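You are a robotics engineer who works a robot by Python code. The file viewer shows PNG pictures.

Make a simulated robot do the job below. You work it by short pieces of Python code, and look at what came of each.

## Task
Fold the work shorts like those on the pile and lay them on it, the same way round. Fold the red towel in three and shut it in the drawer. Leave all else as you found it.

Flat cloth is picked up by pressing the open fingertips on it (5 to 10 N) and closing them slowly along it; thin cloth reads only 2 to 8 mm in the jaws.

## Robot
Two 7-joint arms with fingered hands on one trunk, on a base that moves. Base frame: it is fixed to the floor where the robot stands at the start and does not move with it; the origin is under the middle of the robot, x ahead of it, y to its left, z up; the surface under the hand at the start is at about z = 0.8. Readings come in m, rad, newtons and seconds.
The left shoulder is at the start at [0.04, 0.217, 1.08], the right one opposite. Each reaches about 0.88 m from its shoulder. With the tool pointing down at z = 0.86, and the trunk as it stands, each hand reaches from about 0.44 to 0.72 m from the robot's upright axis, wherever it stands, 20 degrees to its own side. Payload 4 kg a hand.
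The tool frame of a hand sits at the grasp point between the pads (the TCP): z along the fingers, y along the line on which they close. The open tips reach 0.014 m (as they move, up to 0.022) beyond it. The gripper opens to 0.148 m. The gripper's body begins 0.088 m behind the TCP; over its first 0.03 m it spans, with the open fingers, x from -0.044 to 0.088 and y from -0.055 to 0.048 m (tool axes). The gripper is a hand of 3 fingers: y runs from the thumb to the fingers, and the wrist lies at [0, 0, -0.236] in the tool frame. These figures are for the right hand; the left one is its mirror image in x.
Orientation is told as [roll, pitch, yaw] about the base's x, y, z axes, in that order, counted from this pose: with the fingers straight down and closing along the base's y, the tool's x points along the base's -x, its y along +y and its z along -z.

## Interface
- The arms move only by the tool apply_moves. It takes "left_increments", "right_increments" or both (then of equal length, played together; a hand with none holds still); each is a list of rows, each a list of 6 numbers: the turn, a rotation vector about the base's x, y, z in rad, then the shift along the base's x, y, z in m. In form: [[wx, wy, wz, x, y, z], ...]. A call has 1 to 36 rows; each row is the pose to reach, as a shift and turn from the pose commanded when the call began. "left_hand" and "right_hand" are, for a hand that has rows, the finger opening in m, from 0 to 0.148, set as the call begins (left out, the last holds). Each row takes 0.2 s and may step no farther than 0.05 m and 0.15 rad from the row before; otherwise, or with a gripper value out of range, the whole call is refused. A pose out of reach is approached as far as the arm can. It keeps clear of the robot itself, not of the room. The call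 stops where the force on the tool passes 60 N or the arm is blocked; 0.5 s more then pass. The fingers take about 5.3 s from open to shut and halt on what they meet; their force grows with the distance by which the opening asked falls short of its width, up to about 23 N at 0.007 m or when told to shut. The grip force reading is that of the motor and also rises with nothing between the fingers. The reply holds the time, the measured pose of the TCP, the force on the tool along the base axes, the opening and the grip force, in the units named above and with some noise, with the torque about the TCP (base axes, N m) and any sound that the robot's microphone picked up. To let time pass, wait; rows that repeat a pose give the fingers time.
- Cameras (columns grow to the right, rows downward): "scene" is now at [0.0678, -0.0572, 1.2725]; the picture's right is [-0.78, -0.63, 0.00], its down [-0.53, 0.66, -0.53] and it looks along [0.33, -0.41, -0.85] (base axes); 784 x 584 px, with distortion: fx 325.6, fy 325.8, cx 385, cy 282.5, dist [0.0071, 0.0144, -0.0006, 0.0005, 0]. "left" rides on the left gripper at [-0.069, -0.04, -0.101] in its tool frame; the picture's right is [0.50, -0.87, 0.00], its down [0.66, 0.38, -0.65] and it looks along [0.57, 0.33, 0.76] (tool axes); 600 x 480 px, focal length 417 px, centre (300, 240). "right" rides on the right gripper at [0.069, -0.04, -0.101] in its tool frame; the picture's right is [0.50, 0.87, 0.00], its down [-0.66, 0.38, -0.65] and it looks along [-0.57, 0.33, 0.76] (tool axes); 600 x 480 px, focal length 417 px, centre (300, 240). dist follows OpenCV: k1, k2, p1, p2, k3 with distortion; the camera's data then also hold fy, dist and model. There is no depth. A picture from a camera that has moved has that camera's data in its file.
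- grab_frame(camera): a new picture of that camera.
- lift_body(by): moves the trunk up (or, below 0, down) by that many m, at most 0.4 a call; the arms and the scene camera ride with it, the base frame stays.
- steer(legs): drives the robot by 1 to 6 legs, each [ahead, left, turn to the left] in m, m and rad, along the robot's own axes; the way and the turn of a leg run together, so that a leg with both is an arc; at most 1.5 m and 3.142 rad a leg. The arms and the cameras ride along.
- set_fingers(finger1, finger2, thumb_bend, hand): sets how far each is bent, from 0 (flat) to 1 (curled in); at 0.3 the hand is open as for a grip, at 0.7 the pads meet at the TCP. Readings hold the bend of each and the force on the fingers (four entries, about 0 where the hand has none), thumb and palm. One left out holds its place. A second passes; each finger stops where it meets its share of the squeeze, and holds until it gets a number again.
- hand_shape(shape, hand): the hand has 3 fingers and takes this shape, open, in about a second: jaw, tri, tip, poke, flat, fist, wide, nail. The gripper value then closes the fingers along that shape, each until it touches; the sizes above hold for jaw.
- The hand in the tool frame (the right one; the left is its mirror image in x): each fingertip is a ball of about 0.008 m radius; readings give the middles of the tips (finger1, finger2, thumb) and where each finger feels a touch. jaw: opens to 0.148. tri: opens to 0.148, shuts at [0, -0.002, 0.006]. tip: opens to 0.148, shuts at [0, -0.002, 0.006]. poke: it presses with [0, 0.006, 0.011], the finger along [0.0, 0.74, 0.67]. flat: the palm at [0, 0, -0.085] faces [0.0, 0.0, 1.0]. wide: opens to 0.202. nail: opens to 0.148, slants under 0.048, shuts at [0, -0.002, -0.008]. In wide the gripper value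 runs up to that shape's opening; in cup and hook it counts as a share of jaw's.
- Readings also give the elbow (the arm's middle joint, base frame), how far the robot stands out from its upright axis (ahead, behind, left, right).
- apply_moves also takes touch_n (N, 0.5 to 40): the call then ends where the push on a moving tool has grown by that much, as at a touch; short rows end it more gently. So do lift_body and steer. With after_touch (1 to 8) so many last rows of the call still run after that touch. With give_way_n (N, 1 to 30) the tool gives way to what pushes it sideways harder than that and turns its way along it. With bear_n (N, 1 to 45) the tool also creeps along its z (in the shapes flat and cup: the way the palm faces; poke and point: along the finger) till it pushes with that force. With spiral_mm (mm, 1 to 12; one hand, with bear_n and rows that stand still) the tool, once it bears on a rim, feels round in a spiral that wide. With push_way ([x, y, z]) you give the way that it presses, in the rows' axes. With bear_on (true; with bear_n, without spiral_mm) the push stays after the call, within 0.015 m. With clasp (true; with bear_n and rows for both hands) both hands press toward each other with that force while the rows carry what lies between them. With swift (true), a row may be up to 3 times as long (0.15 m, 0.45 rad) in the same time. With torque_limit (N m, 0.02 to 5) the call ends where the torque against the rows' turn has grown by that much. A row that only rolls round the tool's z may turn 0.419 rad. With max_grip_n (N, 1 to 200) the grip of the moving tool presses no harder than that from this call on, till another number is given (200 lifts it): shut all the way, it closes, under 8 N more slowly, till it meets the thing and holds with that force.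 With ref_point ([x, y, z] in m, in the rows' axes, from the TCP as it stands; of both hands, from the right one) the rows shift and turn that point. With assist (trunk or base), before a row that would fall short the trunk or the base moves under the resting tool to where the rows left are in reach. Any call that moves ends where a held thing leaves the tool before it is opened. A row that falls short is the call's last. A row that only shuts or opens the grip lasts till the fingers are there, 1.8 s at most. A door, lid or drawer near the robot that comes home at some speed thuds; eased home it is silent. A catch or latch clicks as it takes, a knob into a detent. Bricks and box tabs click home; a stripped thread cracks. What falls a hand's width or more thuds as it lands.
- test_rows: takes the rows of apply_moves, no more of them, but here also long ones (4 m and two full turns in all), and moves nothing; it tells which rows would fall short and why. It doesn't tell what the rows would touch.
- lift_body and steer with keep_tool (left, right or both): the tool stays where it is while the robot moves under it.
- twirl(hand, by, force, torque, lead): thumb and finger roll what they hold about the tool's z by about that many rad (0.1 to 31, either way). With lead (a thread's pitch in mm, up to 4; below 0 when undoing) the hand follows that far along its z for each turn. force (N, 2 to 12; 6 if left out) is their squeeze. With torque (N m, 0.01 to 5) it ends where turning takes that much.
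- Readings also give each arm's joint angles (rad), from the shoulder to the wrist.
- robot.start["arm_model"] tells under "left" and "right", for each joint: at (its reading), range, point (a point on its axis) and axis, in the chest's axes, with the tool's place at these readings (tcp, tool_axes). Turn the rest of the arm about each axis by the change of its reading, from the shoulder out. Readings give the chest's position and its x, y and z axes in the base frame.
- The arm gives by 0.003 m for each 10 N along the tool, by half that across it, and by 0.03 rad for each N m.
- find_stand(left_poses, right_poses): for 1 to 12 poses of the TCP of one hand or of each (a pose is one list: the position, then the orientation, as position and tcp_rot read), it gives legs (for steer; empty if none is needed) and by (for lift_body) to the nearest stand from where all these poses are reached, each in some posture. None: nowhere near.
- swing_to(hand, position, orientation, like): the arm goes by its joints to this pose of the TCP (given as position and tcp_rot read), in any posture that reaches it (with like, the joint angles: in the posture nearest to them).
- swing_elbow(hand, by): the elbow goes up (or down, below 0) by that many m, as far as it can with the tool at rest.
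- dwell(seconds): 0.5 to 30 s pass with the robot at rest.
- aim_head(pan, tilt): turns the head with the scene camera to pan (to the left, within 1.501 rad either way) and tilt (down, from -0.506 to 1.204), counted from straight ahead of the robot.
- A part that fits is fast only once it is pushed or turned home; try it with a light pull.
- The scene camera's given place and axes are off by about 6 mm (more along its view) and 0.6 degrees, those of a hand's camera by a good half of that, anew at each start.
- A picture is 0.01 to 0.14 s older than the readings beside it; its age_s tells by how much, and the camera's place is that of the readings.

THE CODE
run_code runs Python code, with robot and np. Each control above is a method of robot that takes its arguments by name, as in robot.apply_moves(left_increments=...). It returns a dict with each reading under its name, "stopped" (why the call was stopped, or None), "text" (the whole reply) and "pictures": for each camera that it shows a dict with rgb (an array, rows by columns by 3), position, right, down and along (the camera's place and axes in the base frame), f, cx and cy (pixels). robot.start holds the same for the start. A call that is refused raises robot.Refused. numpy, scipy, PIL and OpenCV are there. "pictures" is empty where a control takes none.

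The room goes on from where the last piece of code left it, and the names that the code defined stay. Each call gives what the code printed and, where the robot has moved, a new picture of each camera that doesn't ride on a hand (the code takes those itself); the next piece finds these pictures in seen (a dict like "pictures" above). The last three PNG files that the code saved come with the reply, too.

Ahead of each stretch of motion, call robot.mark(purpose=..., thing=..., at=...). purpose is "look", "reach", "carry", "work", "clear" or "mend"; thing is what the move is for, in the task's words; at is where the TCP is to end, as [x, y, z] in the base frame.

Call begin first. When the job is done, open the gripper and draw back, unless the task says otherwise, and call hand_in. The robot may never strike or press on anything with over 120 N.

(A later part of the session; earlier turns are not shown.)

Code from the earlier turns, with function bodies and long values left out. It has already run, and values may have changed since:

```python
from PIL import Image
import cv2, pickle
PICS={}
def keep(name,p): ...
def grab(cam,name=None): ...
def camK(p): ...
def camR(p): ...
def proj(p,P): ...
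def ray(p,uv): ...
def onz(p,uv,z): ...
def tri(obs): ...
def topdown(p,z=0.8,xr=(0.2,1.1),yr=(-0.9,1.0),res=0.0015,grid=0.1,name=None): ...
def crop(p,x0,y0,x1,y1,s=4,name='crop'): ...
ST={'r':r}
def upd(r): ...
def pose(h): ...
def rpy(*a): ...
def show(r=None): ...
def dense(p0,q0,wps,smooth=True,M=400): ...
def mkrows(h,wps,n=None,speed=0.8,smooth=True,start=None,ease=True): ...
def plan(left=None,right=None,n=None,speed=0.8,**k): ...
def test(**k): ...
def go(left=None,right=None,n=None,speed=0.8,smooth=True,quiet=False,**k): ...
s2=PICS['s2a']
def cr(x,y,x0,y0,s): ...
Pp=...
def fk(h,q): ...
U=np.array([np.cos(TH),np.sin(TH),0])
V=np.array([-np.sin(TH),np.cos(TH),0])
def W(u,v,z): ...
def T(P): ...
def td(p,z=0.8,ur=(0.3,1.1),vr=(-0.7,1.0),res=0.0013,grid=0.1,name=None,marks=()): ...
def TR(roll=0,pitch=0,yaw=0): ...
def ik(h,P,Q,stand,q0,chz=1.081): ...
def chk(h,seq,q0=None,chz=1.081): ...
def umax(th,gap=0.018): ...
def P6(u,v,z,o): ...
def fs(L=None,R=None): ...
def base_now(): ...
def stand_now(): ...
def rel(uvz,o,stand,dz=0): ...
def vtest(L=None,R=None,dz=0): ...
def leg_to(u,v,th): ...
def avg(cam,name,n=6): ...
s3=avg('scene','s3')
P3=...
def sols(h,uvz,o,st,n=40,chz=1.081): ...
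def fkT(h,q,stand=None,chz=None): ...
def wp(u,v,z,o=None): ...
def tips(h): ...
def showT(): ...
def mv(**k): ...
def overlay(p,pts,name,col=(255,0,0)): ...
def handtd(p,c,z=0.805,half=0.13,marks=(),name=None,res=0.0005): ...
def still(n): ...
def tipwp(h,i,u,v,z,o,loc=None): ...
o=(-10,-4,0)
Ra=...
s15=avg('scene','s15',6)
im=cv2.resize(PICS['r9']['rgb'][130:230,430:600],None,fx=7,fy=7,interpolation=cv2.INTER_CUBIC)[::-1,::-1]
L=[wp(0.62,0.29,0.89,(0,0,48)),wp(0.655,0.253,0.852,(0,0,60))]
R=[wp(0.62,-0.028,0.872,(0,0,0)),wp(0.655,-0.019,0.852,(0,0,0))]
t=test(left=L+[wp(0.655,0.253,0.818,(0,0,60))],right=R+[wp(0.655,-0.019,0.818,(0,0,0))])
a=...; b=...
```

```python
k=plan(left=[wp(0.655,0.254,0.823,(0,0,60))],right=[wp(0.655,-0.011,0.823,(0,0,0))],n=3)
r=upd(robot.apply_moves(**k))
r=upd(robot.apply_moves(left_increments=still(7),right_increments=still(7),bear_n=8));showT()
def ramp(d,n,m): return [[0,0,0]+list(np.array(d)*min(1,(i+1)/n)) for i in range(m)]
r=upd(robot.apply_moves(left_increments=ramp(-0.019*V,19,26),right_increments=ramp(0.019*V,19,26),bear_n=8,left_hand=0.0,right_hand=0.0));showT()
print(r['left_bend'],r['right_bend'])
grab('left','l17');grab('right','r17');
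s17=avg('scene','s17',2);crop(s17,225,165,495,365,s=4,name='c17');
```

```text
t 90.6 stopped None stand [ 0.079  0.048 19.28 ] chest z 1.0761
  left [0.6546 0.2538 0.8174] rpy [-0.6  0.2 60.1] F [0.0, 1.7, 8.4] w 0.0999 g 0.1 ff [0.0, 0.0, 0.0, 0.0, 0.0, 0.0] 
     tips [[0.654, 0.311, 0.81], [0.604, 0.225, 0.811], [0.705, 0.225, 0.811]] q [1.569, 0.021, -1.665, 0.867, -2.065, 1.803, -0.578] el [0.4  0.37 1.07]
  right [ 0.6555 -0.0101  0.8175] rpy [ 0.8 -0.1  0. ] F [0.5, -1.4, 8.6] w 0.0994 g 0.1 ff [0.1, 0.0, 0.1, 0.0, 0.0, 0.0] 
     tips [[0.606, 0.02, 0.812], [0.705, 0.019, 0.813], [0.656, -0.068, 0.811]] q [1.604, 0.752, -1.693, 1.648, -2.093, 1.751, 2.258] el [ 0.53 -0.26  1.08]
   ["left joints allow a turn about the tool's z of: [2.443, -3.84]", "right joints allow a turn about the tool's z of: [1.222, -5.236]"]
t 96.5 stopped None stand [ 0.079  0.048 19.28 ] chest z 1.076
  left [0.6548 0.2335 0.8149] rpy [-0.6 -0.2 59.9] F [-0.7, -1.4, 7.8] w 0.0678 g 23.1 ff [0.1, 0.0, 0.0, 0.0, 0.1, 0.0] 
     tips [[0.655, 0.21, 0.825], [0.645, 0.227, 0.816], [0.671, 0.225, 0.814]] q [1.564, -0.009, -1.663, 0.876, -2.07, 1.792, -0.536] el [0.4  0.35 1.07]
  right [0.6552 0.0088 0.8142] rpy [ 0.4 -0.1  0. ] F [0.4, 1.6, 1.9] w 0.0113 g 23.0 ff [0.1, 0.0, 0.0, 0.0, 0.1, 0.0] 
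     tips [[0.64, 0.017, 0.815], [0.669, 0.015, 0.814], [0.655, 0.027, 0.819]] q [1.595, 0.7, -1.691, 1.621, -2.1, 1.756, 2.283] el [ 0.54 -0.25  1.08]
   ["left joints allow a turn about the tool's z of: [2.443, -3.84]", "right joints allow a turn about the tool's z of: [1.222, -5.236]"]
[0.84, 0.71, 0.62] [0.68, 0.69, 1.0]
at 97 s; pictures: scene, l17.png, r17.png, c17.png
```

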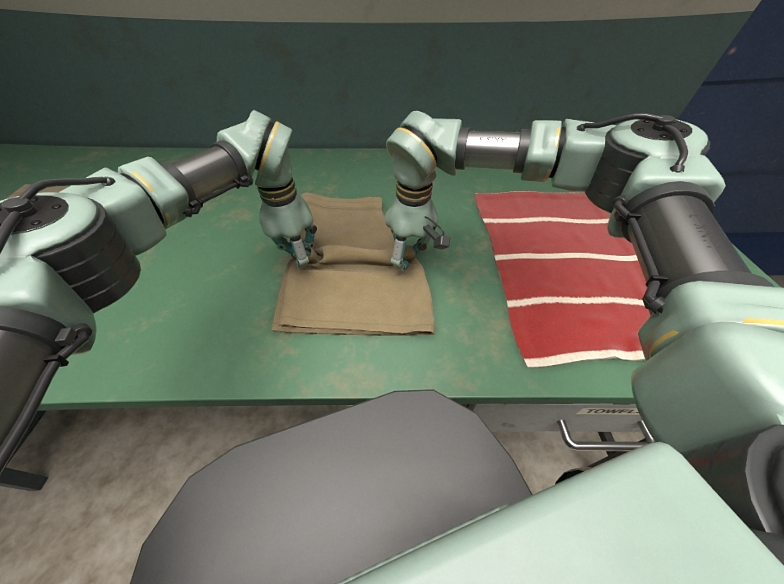

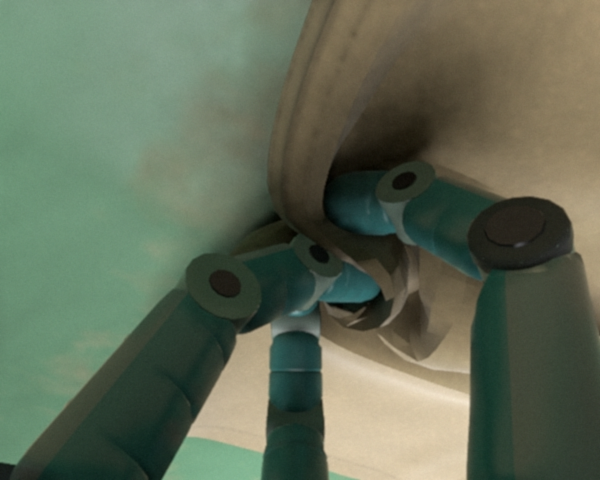

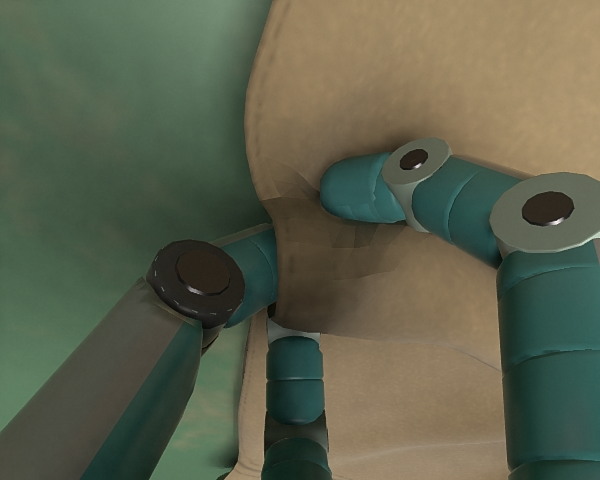

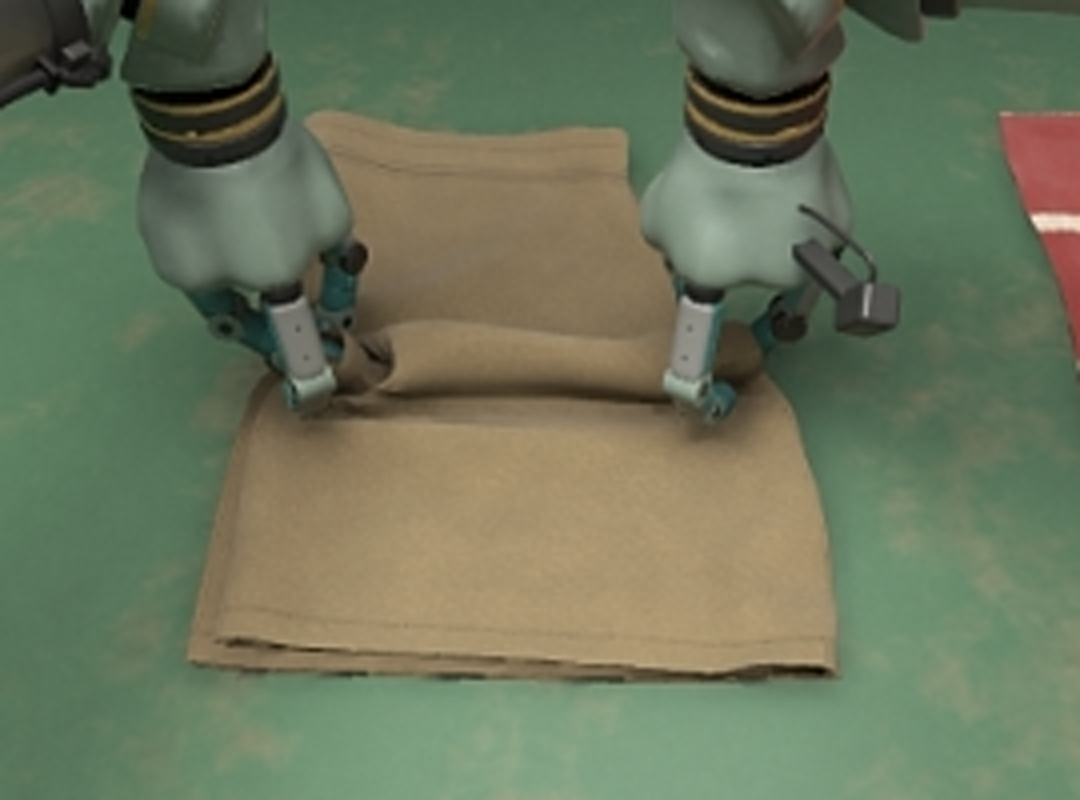

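```python
robot.mark(purpose='carry',thing='work shorts, onto the pile',at=list(W(0.66,0.89,0.85)))
L=[wp(0.655,0.235,0.87,(0,-2,60)),wp(0.655,0.236,0.955,(0,-12,60))]
R=[wp(0.655,0.008,0.87,(0,-2,0)),wp(0.655,0.007,0.955,(0,-12,0))]
r=mv(left=L,right=R,n=8)
grab('left','l18');grab('right','r18');
s18=avg('scene','s18',2);crop(s18,205,115,495,365,s=4,name='c18');
```

```text
t 98.8 stopped None stand [ 0.079  0.048 19.28 ] chest z 1.076
  left [0.6547 0.2377 0.951 ] rpy [  0.3 -11.8  60. ] F [-1.0, -1.8, -1.0] w 0.0672 g 22.6 ff [0.0, 0.1, 0.0, 0.0, 0.0, 0.0] 
     tips [[0.653, 0.214, 0.96], [0.646, 0.233, 0.951], [0.669, 0.229, 0.954]] q [1.787, 0.124, -1.597, 1.178, -2.084, 1.813, -0.367] el [0.38 0.4  1.15]
  right [0.655  0.0074 0.954 ] rpy [ -0.  -11.9  -0.1] F [0.2, 1.6, -1.8] w 0.0067 g 23.8 ff [0.1, 0.0, 0.1, 0.2, 0.0, 0.0] 
     tips [[0.644, 0.012, 0.953], [0.662, 0.007, 0.957], [0.654, 0.029, 0.962]] q [1.881, 0.728, -1.67, 1.778, -2.157, 1.936, 2.32] el [ 0.52 -0.26  1.16]
   ["left joints allow a turn about the tool's z of: [2.618, -3.665]", "right joints allow a turn about the tool's z of: [1.047, -5.411]"]
at 99 s; pictures: scene, l18.png, r18.png, c18.png
```

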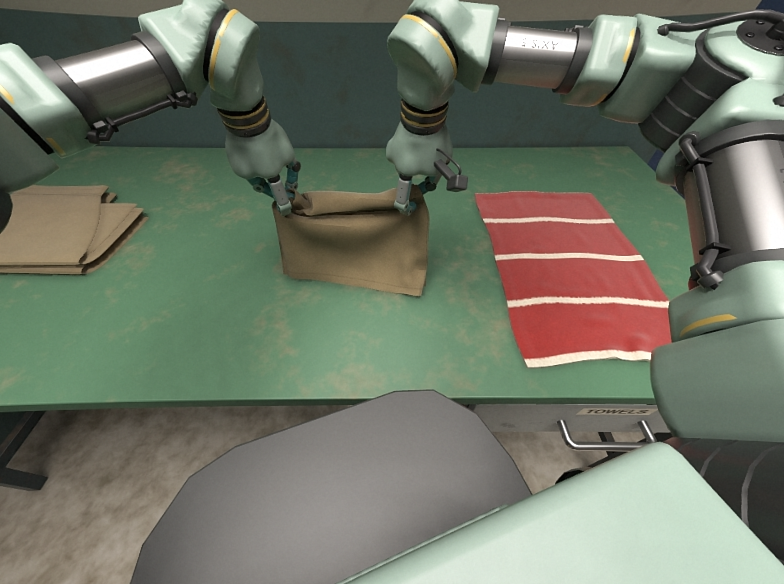

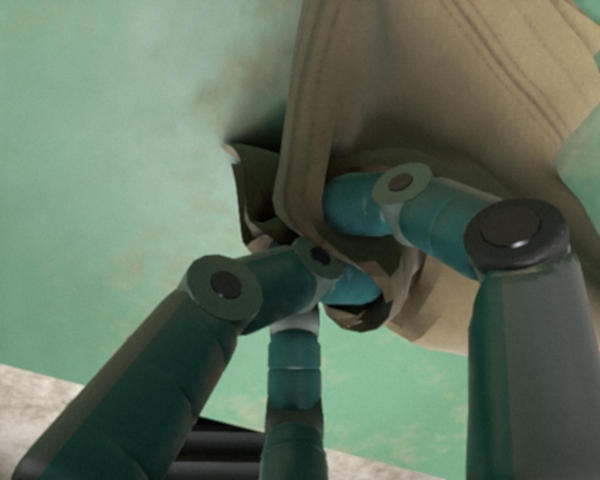

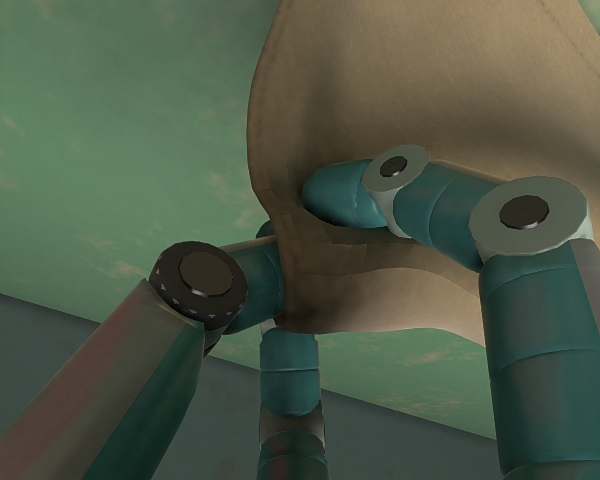

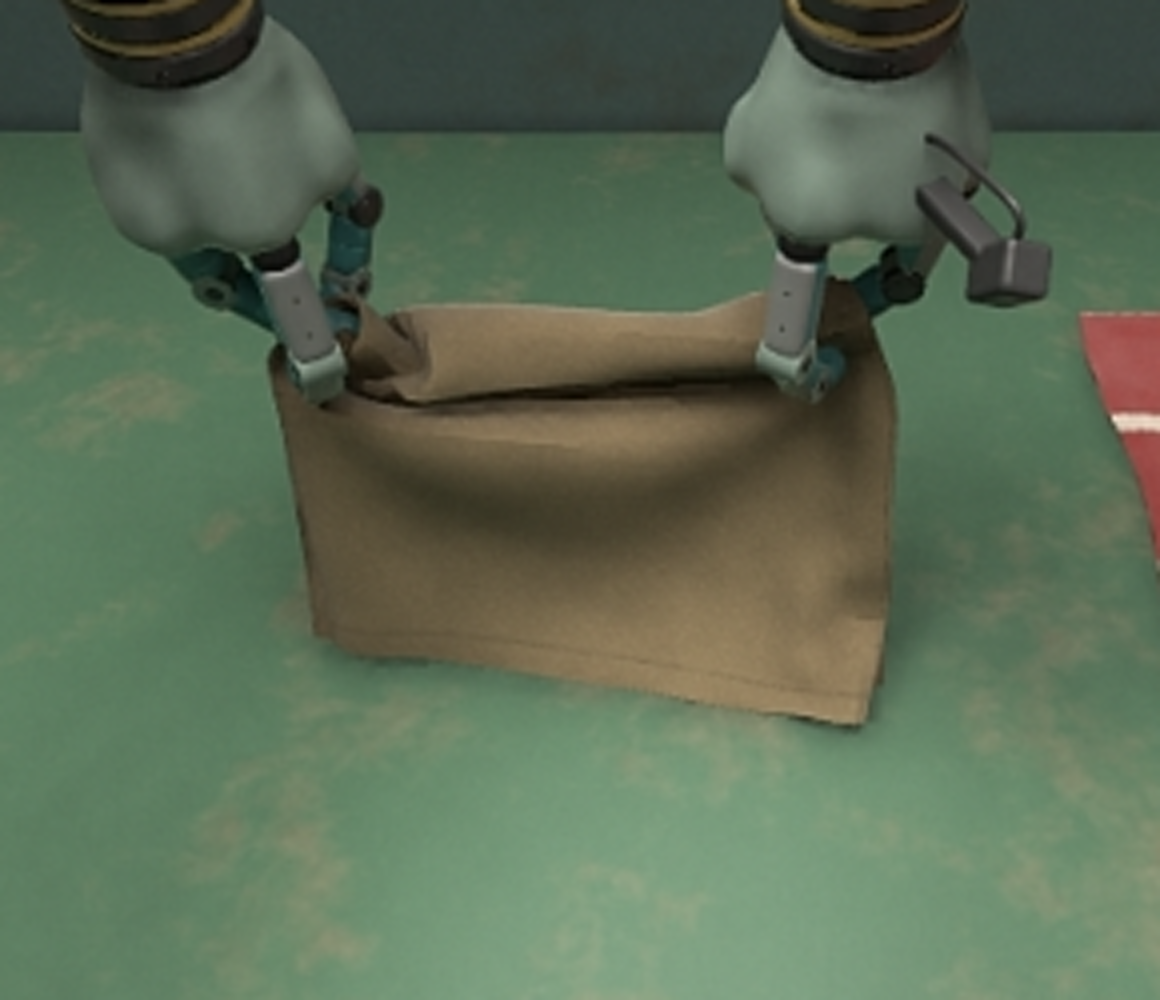

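```python
r=upd(robot.lift_body(by=0.17));showT()
print('wall',T(onz(s3,[(0,573),(120,458),(215,368)],0.0)).round(3))
SP=(0.092,0.72,5)
def lay(v,yaw): return [((0.80,v,1.12),(0,-35,yaw),SP),((0.89,v,1.10),(0,-48,yaw),SP),((0.83,v,1.0),(0,-48,yaw),SP),((0.74,v,0.91),(0,-48,yaw),SP),((0.665,v,0.855),(0,-48,yaw),SP)]
r_=vtest(L=lay(0.898,60),R=lay(0.669,0))
chz=ST['r']['chest position'][2]
chk('left',lay(0.898,60),chz=chz);chk('right',lay(0.669,0),chz=chz)
grab('left','l19');grab('right','r19');
```

```text
t 102.1 stopped None stand [ 0.079  0.048 19.28 ] chest z 1.2433
  left [0.6548 0.2373 1.1195] rpy [  0.3 -11.8  60. ] F [-0.9, -1.6, -1.5] w 0.0672 g 23.1 ff [0.1, 0.0, 0.0, 0.0, 0.0, 0.1] 
     tips [[0.653, 0.214, 1.129], [0.646, 0.233, 1.119], [0.67, 0.228, 1.123]] q [1.785, 0.122, -1.587, 1.178, -2.094, 1.826, -0.372] el [0.38 0.4  1.32]
  right [0.6558 0.0066 1.1228] rpy [ -0.  -11.8  -0.1] F [0.4, 1.6, -2.0] w 0.0067 g 22.9 ff [0.0, 0.0, 0.0, 0.1, 0.1, 0.0] 
     tips [[0.645, 0.011, 1.121], [0.663, 0.006, 1.126], [0.655, 0.028, 1.13]] q [1.895, 0.726, -1.686, 1.777, -2.142, 1.925, 2.321] el [ 0.52 -0.26  1.33]
wall [[-0.335  1.373  0.   ]
 [-0.017  1.367  0.   ]
 [ 0.381  1.349  0.   ]]
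left hand would fall short: row 4, 5 (row 4: joint 5 at its end (1 is at the shoulder); short by 0.022 m and 0.0 rad; another posture of the arm reaches the last pose; with assist the robot looks for a place from which the rows are in reach)
right hand would fall short: row 4, 5 (row 4: joint 5, 7 at its end (1 is at the shoulder); short by 0.045 m and 0.017 rad; another posture of the arm reaches the last pose; with assist the robot looks for a place from which the rows are in reach)
left (0.8, 0.898, 1.12) (0, -35, 60) err 0.000 0.0 [ 1.67  0.37 -1.53  1.24 -2.38  1.49 -0.12] elbow [0.45 1.07 1.28] wrist [0.66 0.9  1.31]
left (0.89, 0.898, 1.1) (0, -48, 60) err 0.000 0.0 [ 1.55  0.23 -1.47  0.9  -2.47  1.13 -0.1 ] elbow [0.47 1.03 1.24] wrist [0.71 0.9  1.26]
left (0.83, 0.898, 1.0) (0, -48, 60) err 0.000 0.0 [ 1.38  0.39 -1.5   1.29 -2.76  1.17  0.21] elbow [0.44 1.08 1.18] wrist [0.65 0.9  1.16]
left (0.74, 0.898, 0.91) (0, -48, 60) err 0.002 2.1 [ 1.72  0.28 -2.44  1.61 -2.84  0.88  1.28] elbow [0.46 1.05 1.27] wrist [0.57 0.9  1.07]
left (0.665, 0.898, 0.855) (0, -48, 60) err 0.011 9.5 [ 1.71  0.21 -2.55  1.74 -2.84  0.98  1.4 ] elbow [0.46 1.03 1.27] wrist [0.53 0.88 1.04]
right (0.8, 0.669, 1.12) (0, -35, 0) err 0.000 0.0 [ 1.76  0.35 -1.68  1.33 -2.38  1.53  2.26] elbow [0.5  0.44 1.31] wrist [0.66 0.67 1.31]
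right (0.89, 0.669, 1.1) (0, -48, 0) err 0.000 0.0 [ 1.63  0.26 -1.66  1.04 -2.53  1.23  2.31] elbow [0.51 0.48 1.26] wrist [0.71 0.67 1.26]
right (0.83, 0.669, 1.0) (0, -48, 0) err 0.000 0.0 [ 1.49  0.36 -1.72  1.37 -2.81  1.3   2.61] elbow [0.51 0.44 1.21] wrist [0.65 0.67 1.16]
right (0.74, 0.669, 0.91) (0, -48, 0) err 0.006 5.2 [ 1.54  0.35 -2.05  1.62 -2.84  1.29  2.98] elbow [0.51 0.44 1.22] wrist [0.58 0.67 1.09]
right (0.665, 0.669, 0.855) (0, -48, 0) err 0.015 13.0 [ 1.47  0.35 -2.07  1.73 -2.84  1.39  2.98] elbow [0.5  0.44 1.19] wrist [0.54 0.68 1.05]
at 103 s; pictures: scene, l19.png, r19.png
```

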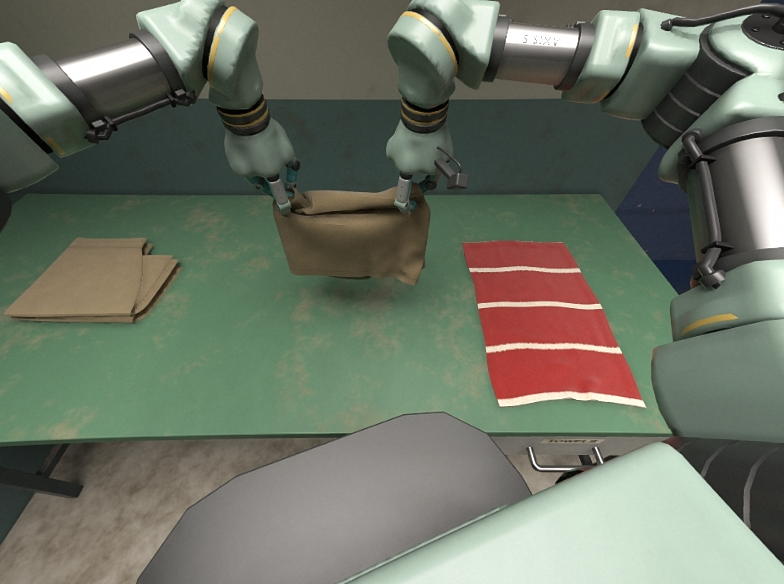

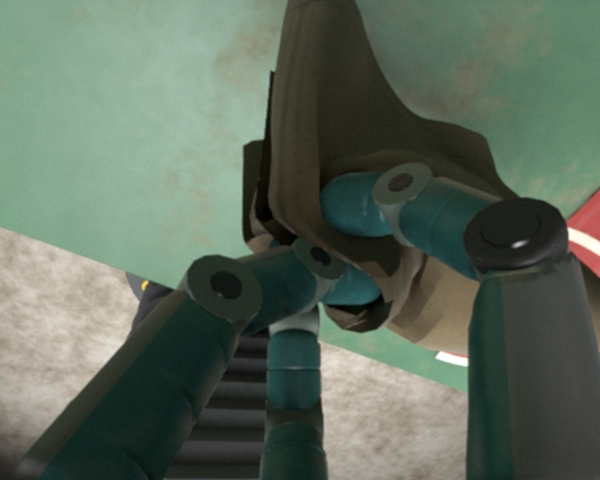

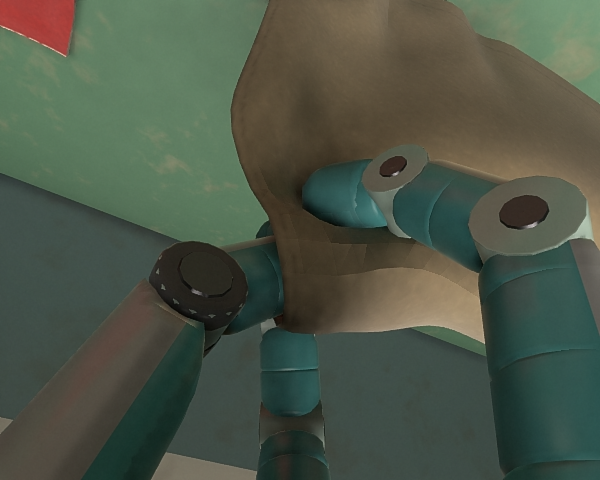

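```python
def lay2(v,yaw,pe,SP,p0=-48): return [((0.80,v,1.13),(0,-35,yaw),SP),((0.885,v,1.10),(0,p0,yaw),SP),((0.83,v,1.0),(0,(2*p0+pe)/3,yaw),SP),((0.74,v,0.91),(0,(p0+2*pe)/3,yaw),SP),((0.675,v,0.855),(0,pe,yaw),SP),((0.635,v,0.875),(0,pe,yaw),SP)]
for dz in (0,-0.08,-0.13,-0.17):
  for pe in (-25,-40):
    for SP in ((0.092,0.74,3),):
        print('dz',dz,'pe',pe,SP)
        r_=vtest(L=lay2(0.898,60,pe,SP),R=lay2(0.669,0,pe,SP),dz=dz)
```

```text
dz 0 pe -25 (0.092, 0.74, 3)
every row is in reach
dz 0 pe -40 (0.092, 0.74, 3)
left hand would fall short: row 5, 6 (row 5: joint 3, 5 at its end (1 is at the shoulder); short by 0.021 m and 0.0 rad; another posture of the arm reaches the last pose; with assist the robot looks for a place from which the rows are in reach)
right hand would fall short: row 5, 6 (row 5: joint 5, 7 at its end (1 is at the shoulder); short by 0.066 m and 0.017 rad; another posture of the arm reaches the last pose; with assist the robot looks for a place from which the rows are in reach)
dz -0.08 pe -25 (0.092, 0.74, 3)
every row is in reach
dz -0.08 pe -40 (0.092, 0.74, 3)
right hand would fall short: row 6 (row 6: joint 5, 7 at its end (1 is at the shoulder); short by 0.035 m and 0.017 rad; another posture of the arm reaches the last pose; with assist the robot looks for a place from which the rows are in reach)
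dz -0.13 pe -25 (0.092, 0.74, 3)
every row is in reach
dz -0.13 pe -40 (0.092, 0.74, 3)
every row is in reach
dz -0.17 pe -25 (0.092, 0.74, 3)
every row is in reach
dz -0.17 pe -40 (0.092, 0.74, 3)
every row is in reach
at 103 s; pictures: scene
```

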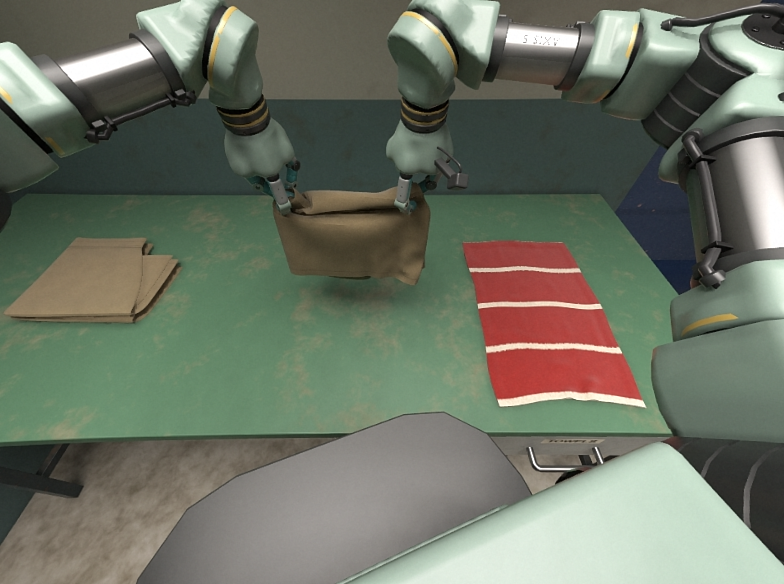

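```python
l=leg_to(0.088,0.745,3);print(l)
r=upd(robot.steer(legs=[l]));showT()
r=upd(robot.aim_head(pan=0.0,tilt=0.85))
s20=avg('scene','s20',4)
td(s20,0.824,vr=(0.45,1.15),ur=(0.35,1.05),res=0.001,grid=0.05,name='td20');
```

```text
[0.1436179409715323, 0.6848662076630491, -0.2841425727958696]
t 107.2 stopped None stand [0.084 0.735 3.237] chest z 1.2433
  left [0.6927 0.7573 1.1198] rpy [ -3.  -11.4  44.4] F [-1.7, -1.0, -1.3] w 0.0672 g 23.0 ff [0.0, 0.0, 0.0, 0.0, 0.0, 0.1] 
     tips [[0.685, 0.735, 1.129], [0.683, 0.756, 1.119], [0.704, 0.745, 1.123]] q [1.785, 0.122, -1.587, 1.175, -2.094, 1.826, -0.374] el [0.47 0.99 1.32]
  right [0.6293 0.5359 1.1239] rpy [ -3.2 -11.4 -15.7] F [1.6, 1.4, -2.0] w 0.0065 g 23.2 ff [0.0, 0.0, 0.1, 0.1, 0.0, 0.0] 
     tips [[0.62, 0.543, 1.123], [0.636, 0.534, 1.127], [0.634, 0.557, 1.131]] q [1.897, 0.726, -1.686, 1.777, -2.142, 1.927, 2.321] el [0.43 0.32 1.33]
at 109 s; pictures: scene, td20.png
```

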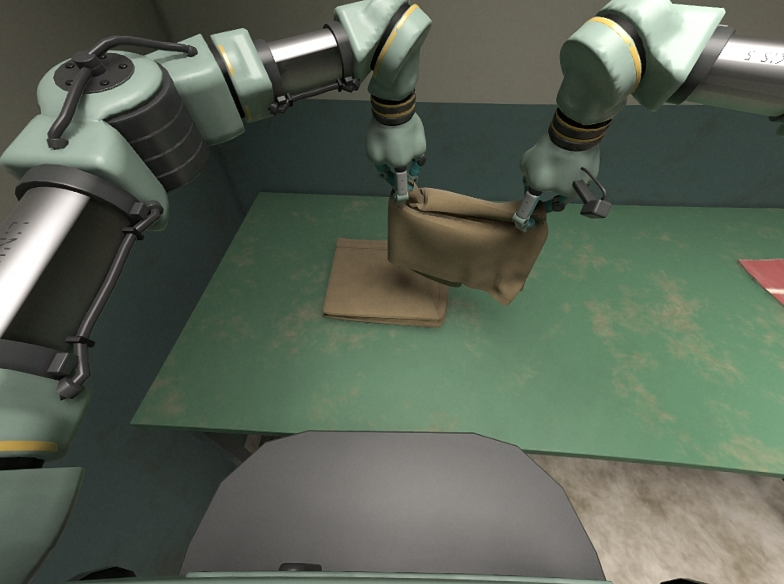

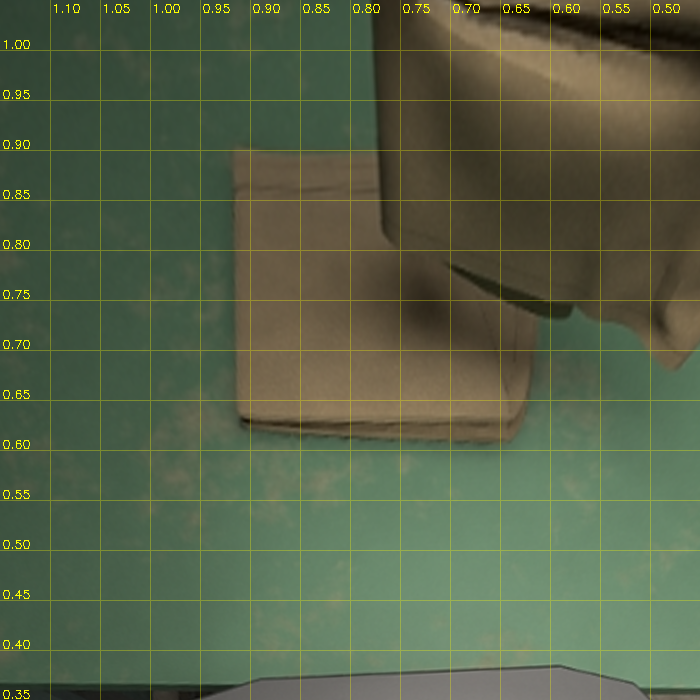

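```python
L=[wp(0.78,0.85,1.165,(0,-30,55)),wp(0.875,0.893,1.185,(0,-46,60))]
R=[wp(0.76,0.62,1.167,(0,-30,-5)),wp(0.875,0.664,1.187,(0,-46,0))]
t=test(left=L,right=R)
if 'every row is in reach' in t:
    r=mv(left=L,right=R,n=12)
    r=upd(robot.lift_body(by=-0.125));showT()
    grab('left','l21');grab('right','r21')
    s21=avg('scene','s21',2);crop(s21,255,115,535,335,s=4,name='c21');
```

```text
every row is in reach
left fingertips at the last pose, as now bent (base frame): [[0.944, 0.786, 1.192], [0.946, 0.805, 1.179], [0.962, 0.799, 1.195]]
right fingertips at the last pose, as now bent (base frame): [[0.924, 0.585, 1.18], [0.936, 0.58, 1.194], [0.929, 0.602, 1.193]]
t 112.1 stopped None stand [0.084 0.735 3.237] chest z 1.2433
  left [0.8749 0.8941 1.1843] rpy [ -0.1 -45.9  59.9] F [-1.1, -1.1, -1.1] w 0.0672 g 23.0 ff [0.0, 0.1, 0.1, 0.0, 0.0, 0.0] 
     tips [[0.868, 0.871, 1.191], [0.868, 0.89, 1.179], [0.885, 0.885, 1.195]] q [1.724, 0.255, -1.503, 0.948, -2.382, 1.306, -0.164] el [0.47 1.04 1.3 ]
  right [0.8754 0.6651 1.1865] rpy [ -0.2 -45.8   0.1] F [-0.6, 0.1, -2.5] w 0.0065 g 23.4 ff [0.0, 0.0, 0.0, 0.1, 0.0, 0.0] 
     tips [[0.867, 0.669, 1.179], [0.879, 0.665, 1.193], [0.87, 0.687, 1.192]] q [1.772, 0.239, -1.6, 1.007, -2.424, 1.374, 2.107] el [0.49 0.48 1.31]
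   ["left joints allow a turn about the tool's z of: [2.967, -3.316]", "right joints allow a turn about the tool's z of: [1.047, -5.236]"]
t 114.9 stopped None stand [0.084 0.735 3.237] chest z 1.1182
  left [0.8752 0.8932 1.0599] rpy [ -0.1 -46.   59.9] F [-1.3, -0.9, -0.9] w 0.0672 g 23.2 ff [0.1, 0.0, 0.1, 0.1, 0.0, 0.1] 
     tips [[0.869, 0.87, 1.067], [0.868, 0.889, 1.055], [0.886, 0.884, 1.071]] q [1.716, 0.25, -1.477, 0.941, -2.407, 1.319, -0.178] el [0.47 1.03 1.17]
  right [0.8751 0.6648 1.0624] rpy [ -0.2 -45.9   0. ] F [-0.6, 0.3, -1.8] w 0.0065 g 23.1 ff [0.0, 0.0, 0.1, 0.0, 0.1, 0.0] 
     tips [[0.867, 0.669, 1.055], [0.879, 0.665, 1.069], [0.87, 0.686, 1.068]] q [1.778, 0.239, -1.614, 1.007, -2.41, 1.365, 2.114] el [0.49 0.48 1.19]
at 116 s; pictures: scene, l21.png, r21.png, c21.png
```

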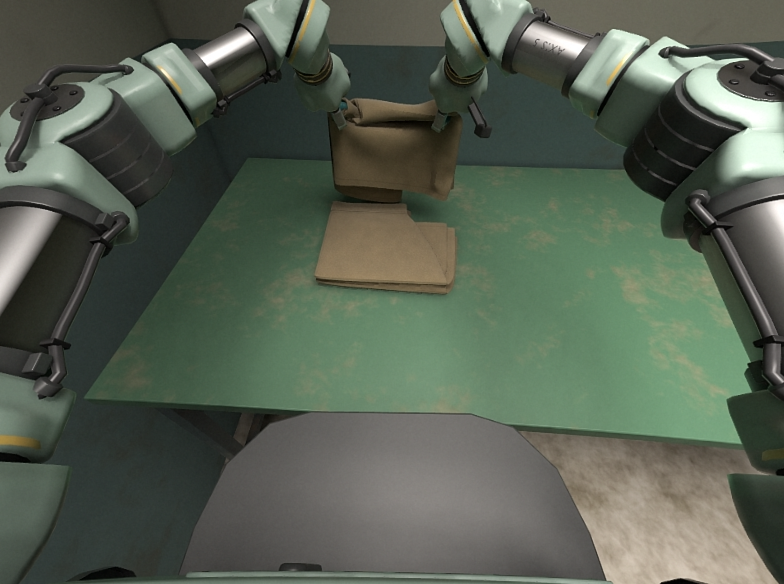

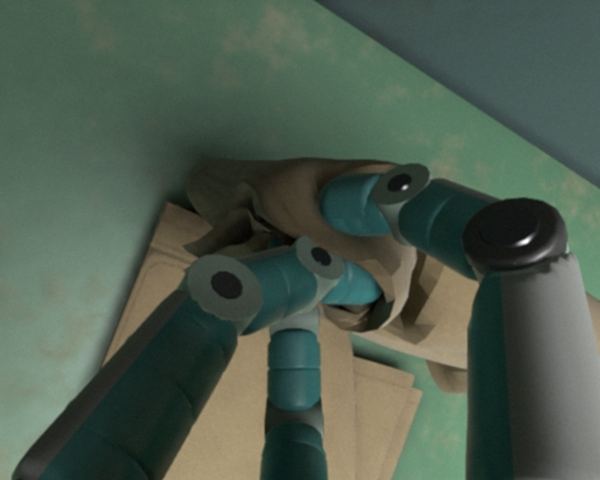

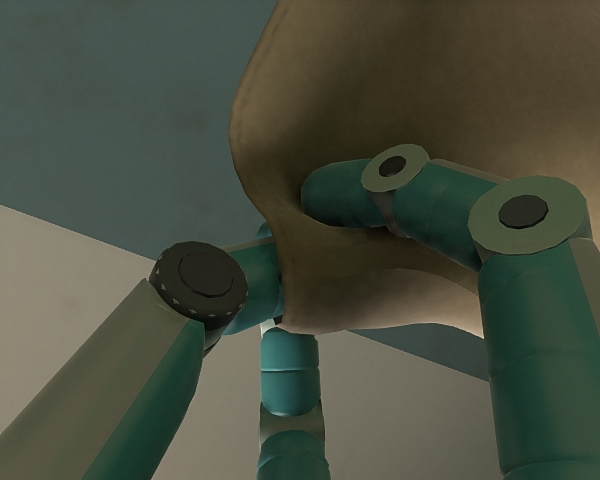

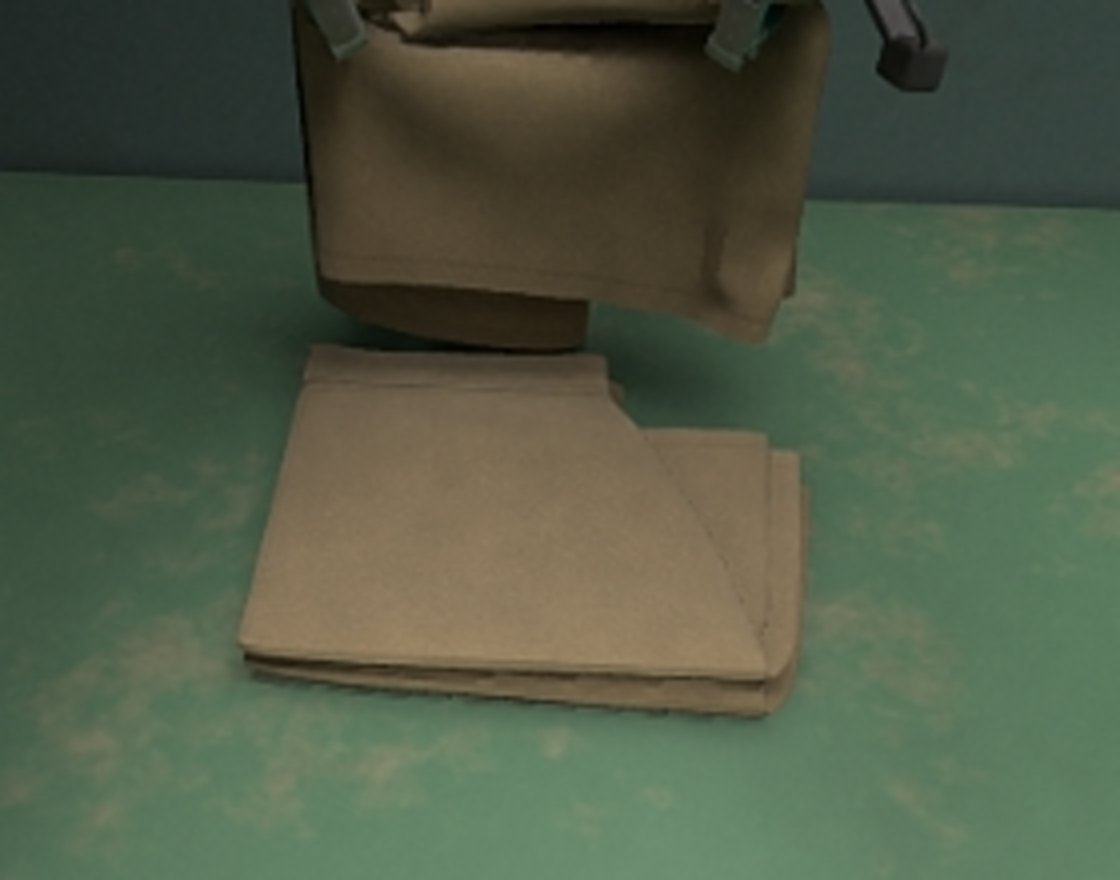

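```python
def onu(p,uv,u):
    D=ray(p,uv);t=(u-p['position']@U)/(D@U);return T(p['position']+D*t[:,None])
for uv in((187,185),(205,160),(215,225)):
    X,e=tri([(s21,cr(320,292,255,115,4)),(PICS['l21'],uv)]);print(T(X).round(3),e)
for uv in((430,365),(440,390),(465,392)):
    X,e=tri([(s21,cr(768,340,255,115,4)),(PICS['l21'],uv)]);print('hem R',T(X).round(3),e)
print(onu(s21,[cr(320,292,255,115,4),cr(450,338,255,115,4),cr(583,346,255,115,4),cr(325,278,255,115,4),cr(768,340,255,115,4)],0.89).round(3))
X,e=tri([(s21,cr(311,347,255,115,4)),(PICS['l21'],(168,202)),(s3,cr(*P3['fl'],285,145,8))]);print('pile fl',T(X).round(3),e)
X,e=tri([(s21,cr(766,433,255,115,4)),(PICS['l21'],(414,375)),(s3,cr(*P3['hem'],285,145,8))]);print('pile hem',T(X).round(3),e)
X,e=tri([(s21,cr(240,642,255,115,4)),(s2,cr(*Pp['nl'],135,115,8)),(s3,cr(*P3['nl'],285,145,8))]);print('pile nl',T(X).round(3),e)
```

```text
[0.907 0.914 0.857] [array([-2.3,  0.5]), array([8.2, 1.1])]
[0.933 0.914 0.842] [array([-0.1,  0. ]), array([0.2, 0. ])]
[0.882 0.897 0.877] [array([ 2. , -0.6]), array([-7.2, -0.4])]
hem R [0.847 0.643 0.863] [array([-5. ,  4.3]), array([16.7,  1.2])]
hem R [0.828 0.643 0.879] [array([-3.7,  3.3]), array([12.8,  1. ])]
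hem R [0.831 0.635 0.886] [array([-0.1,  0.1]), array([0.4, 0. ])]
[[0.89  0.904 0.87 ]
 [0.89  0.825 0.84 ]
 [0.89  0.74  0.837]
 [0.89  0.9   0.88 ]
 [0.89  0.625 0.846]]
pile fl [0.896 0.919 0.826] [array([-1.2, -0.4]), array([11.6, -1.2]), array([-2.2,  0.8])]
pile hem [0.829 0.63  0.819] [array([-1.3,  0.8]), array([ 7.7, -0.7]), array([-1.6,  1.1])]
pile nl [0.641 0.911 0.828] [array([ 0.3, -2.2]), array([-1. ,  1.6]), array([0.4, 0.1])]
at 116 s; pictures: none, as the robot has not moved
```

```python
vL,vR=0.894,0.665
def both(seq): return dict(left=[wp(u,vL,z,(0,p,60)) for u,z,p in seq],right=[wp(u,vR,z+0.002,(0,p,0)) for u,z,p in seq])
k=both([(0.872,1.038,-46),(0.852,1.003,-46),(0.805,0.975,-46),(0.765,0.945,-45)])
r=mv(**k,n=10)
grab('left','l22');grab('right','r22')
s22=avg('scene','s22',2);crop(s22,255,115,535,335,s=4,name='c22');
```

```text
t 118.6 stopped None stand [0.084 0.735 3.237] chest z 1.1181
  left [0.7641 0.8946 0.9449] rpy [  0.1 -45.3  60.3] F [-1.2, -0.8, -0.3] w 0.0672 g 22.5 ff [0.0, 0.0, 0.0, 0.0, 0.0, 0.0] 
     tips [[0.758, 0.871, 0.952], [0.757, 0.89, 0.94], [0.775, 0.886, 0.956]] q [1.569, 0.517, -1.587, 1.653, -2.724, 1.443, 0.291] el [0.44 1.13 1.12]
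  right [0.7646 0.6654 0.9464] rpy [  0.3 -45.3  -0.1] F [-0.1, 0.5, -1.3] w 0.0065 g 22.9 ff [0.0, 0.0, 0.0, 0.1, 0.1, 0.0] 
     tips [[0.756, 0.669, 0.939], [0.769, 0.665, 0.953], [0.759, 0.687, 0.952]] q [1.669, 0.445, -1.731, 1.676, -2.726, 1.504, 2.587] el [0.49 0.41 1.15]
   ["left joints allow a turn about the tool's z of: [4.014, -2.793]", "right joints allow a turn about the tool's z of: [0.524, -6.283]"]
at 119 s; pictures: scene, l22.png, r22.png, c22.png
```

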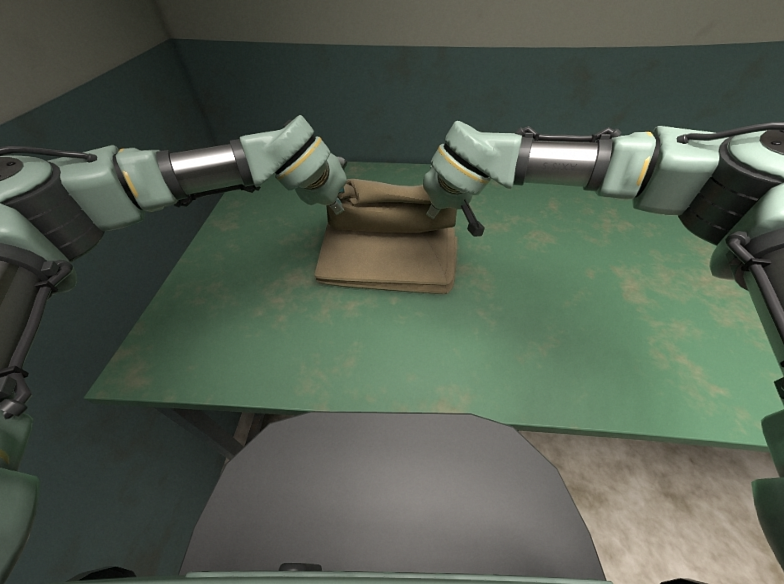

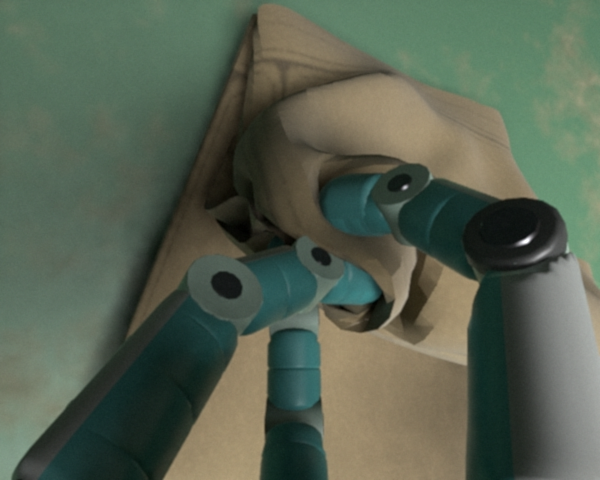

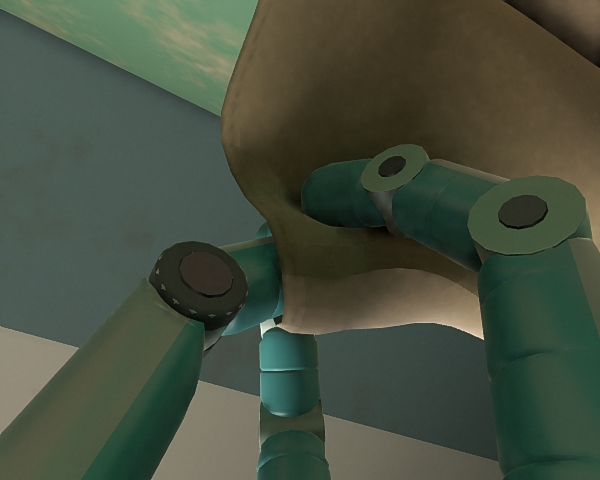

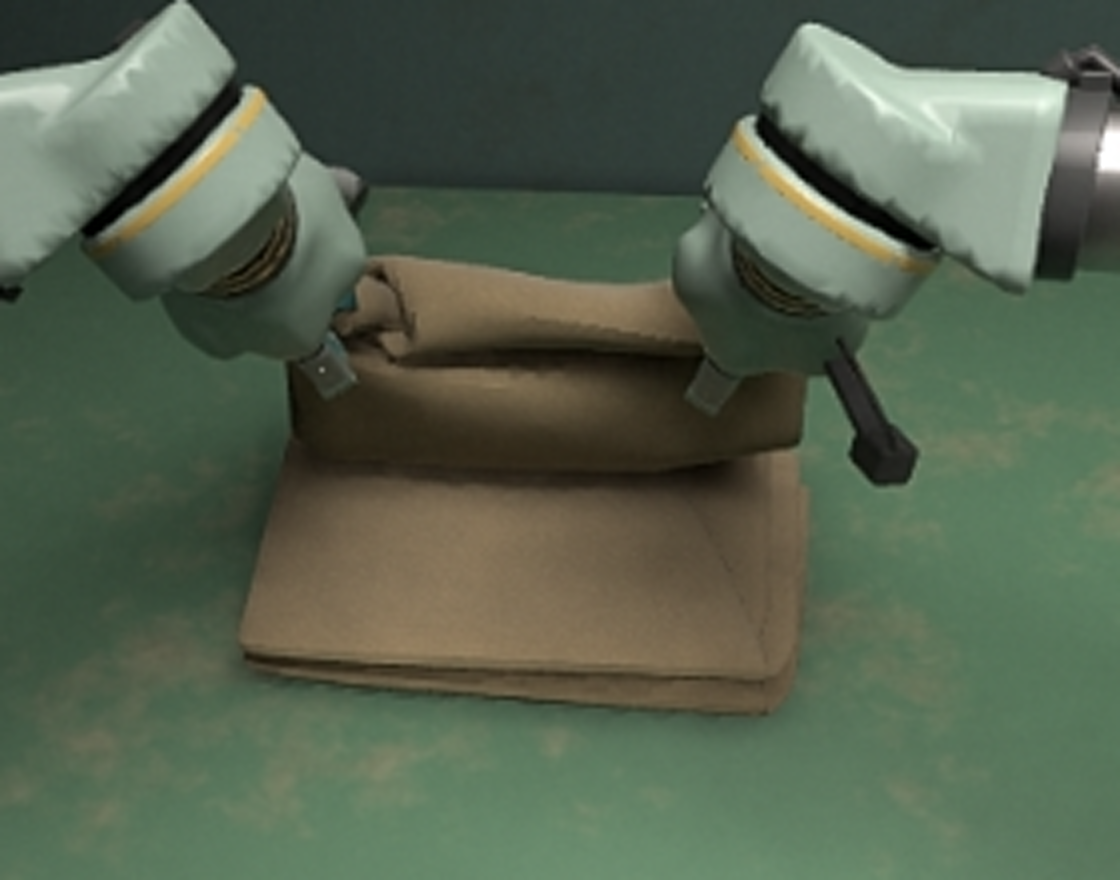

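```python
k=both([(0.725,0.907,-44),(0.699,0.875,-43),(0.688,0.857,-42)])
t=test(**k)
if 'every row is in reach' in t:
    r=mv(**k,n=7,touch_n=6)
    grab('left','l23')
    s23=avg('scene','s23',3);crop(s23,255,145,535,345,s=4,name='c23')
    td(s23,0.835,vr=(0.5,1.05),ur=(0.5,1.05),res=0.0007,grid=0.05,name='td23');
```

```text
every row is in reach
left fingertips at the last pose, as now bent (base frame): [[0.759, 0.803, 0.864], [0.76, 0.822, 0.852], [0.777, 0.817, 0.867]]
right fingertips at the last pose, as now bent (base frame): [[0.738, 0.602, 0.852], [0.751, 0.597, 0.866], [0.743, 0.619, 0.865]]
t 124.3 stopped None stand [0.084 0.735 3.237] chest z 1.1183
  left [0.6879 0.8938 0.8578] rpy [ -0.2 -42.1  60. ] F [0.4, -1.3, 1.4] w 0.067 g 23.6 ff [0.0, 0.1, 0.0, 0.0, 0.0, 0.0] 
     tips [[0.682, 0.871, 0.865], [0.681, 0.89, 0.855], [0.699, 0.885, 0.868]] q [1.511, 0.583, -1.77, 1.908, -2.869, 1.457, 0.555] el [0.42 1.15 1.09]
  right [0.6876 0.6646 0.8596] rpy [ -0.2 -41.9   0.2] F [0.1, 0.4, 1.2] w 0.0065 g 23.3 ff [0.1, 0.0, 0.0, 0.0, 0.0, 0.0] 
     tips [[0.679, 0.669, 0.853], [0.692, 0.664, 0.866], [0.683, 0.686, 0.865]] q [1.616, 0.457, -1.909, 1.916, -2.864, 1.557, 2.855] el [0.48 0.4  1.12]
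   ["left joints allow a turn about the tool's z of: [4.363, -2.443]", "right joints allow a turn about the tool's z of: [0.175, -6.283]"]
at 124 s; pictures: scene, l23.png, c23.png, td23.png
```

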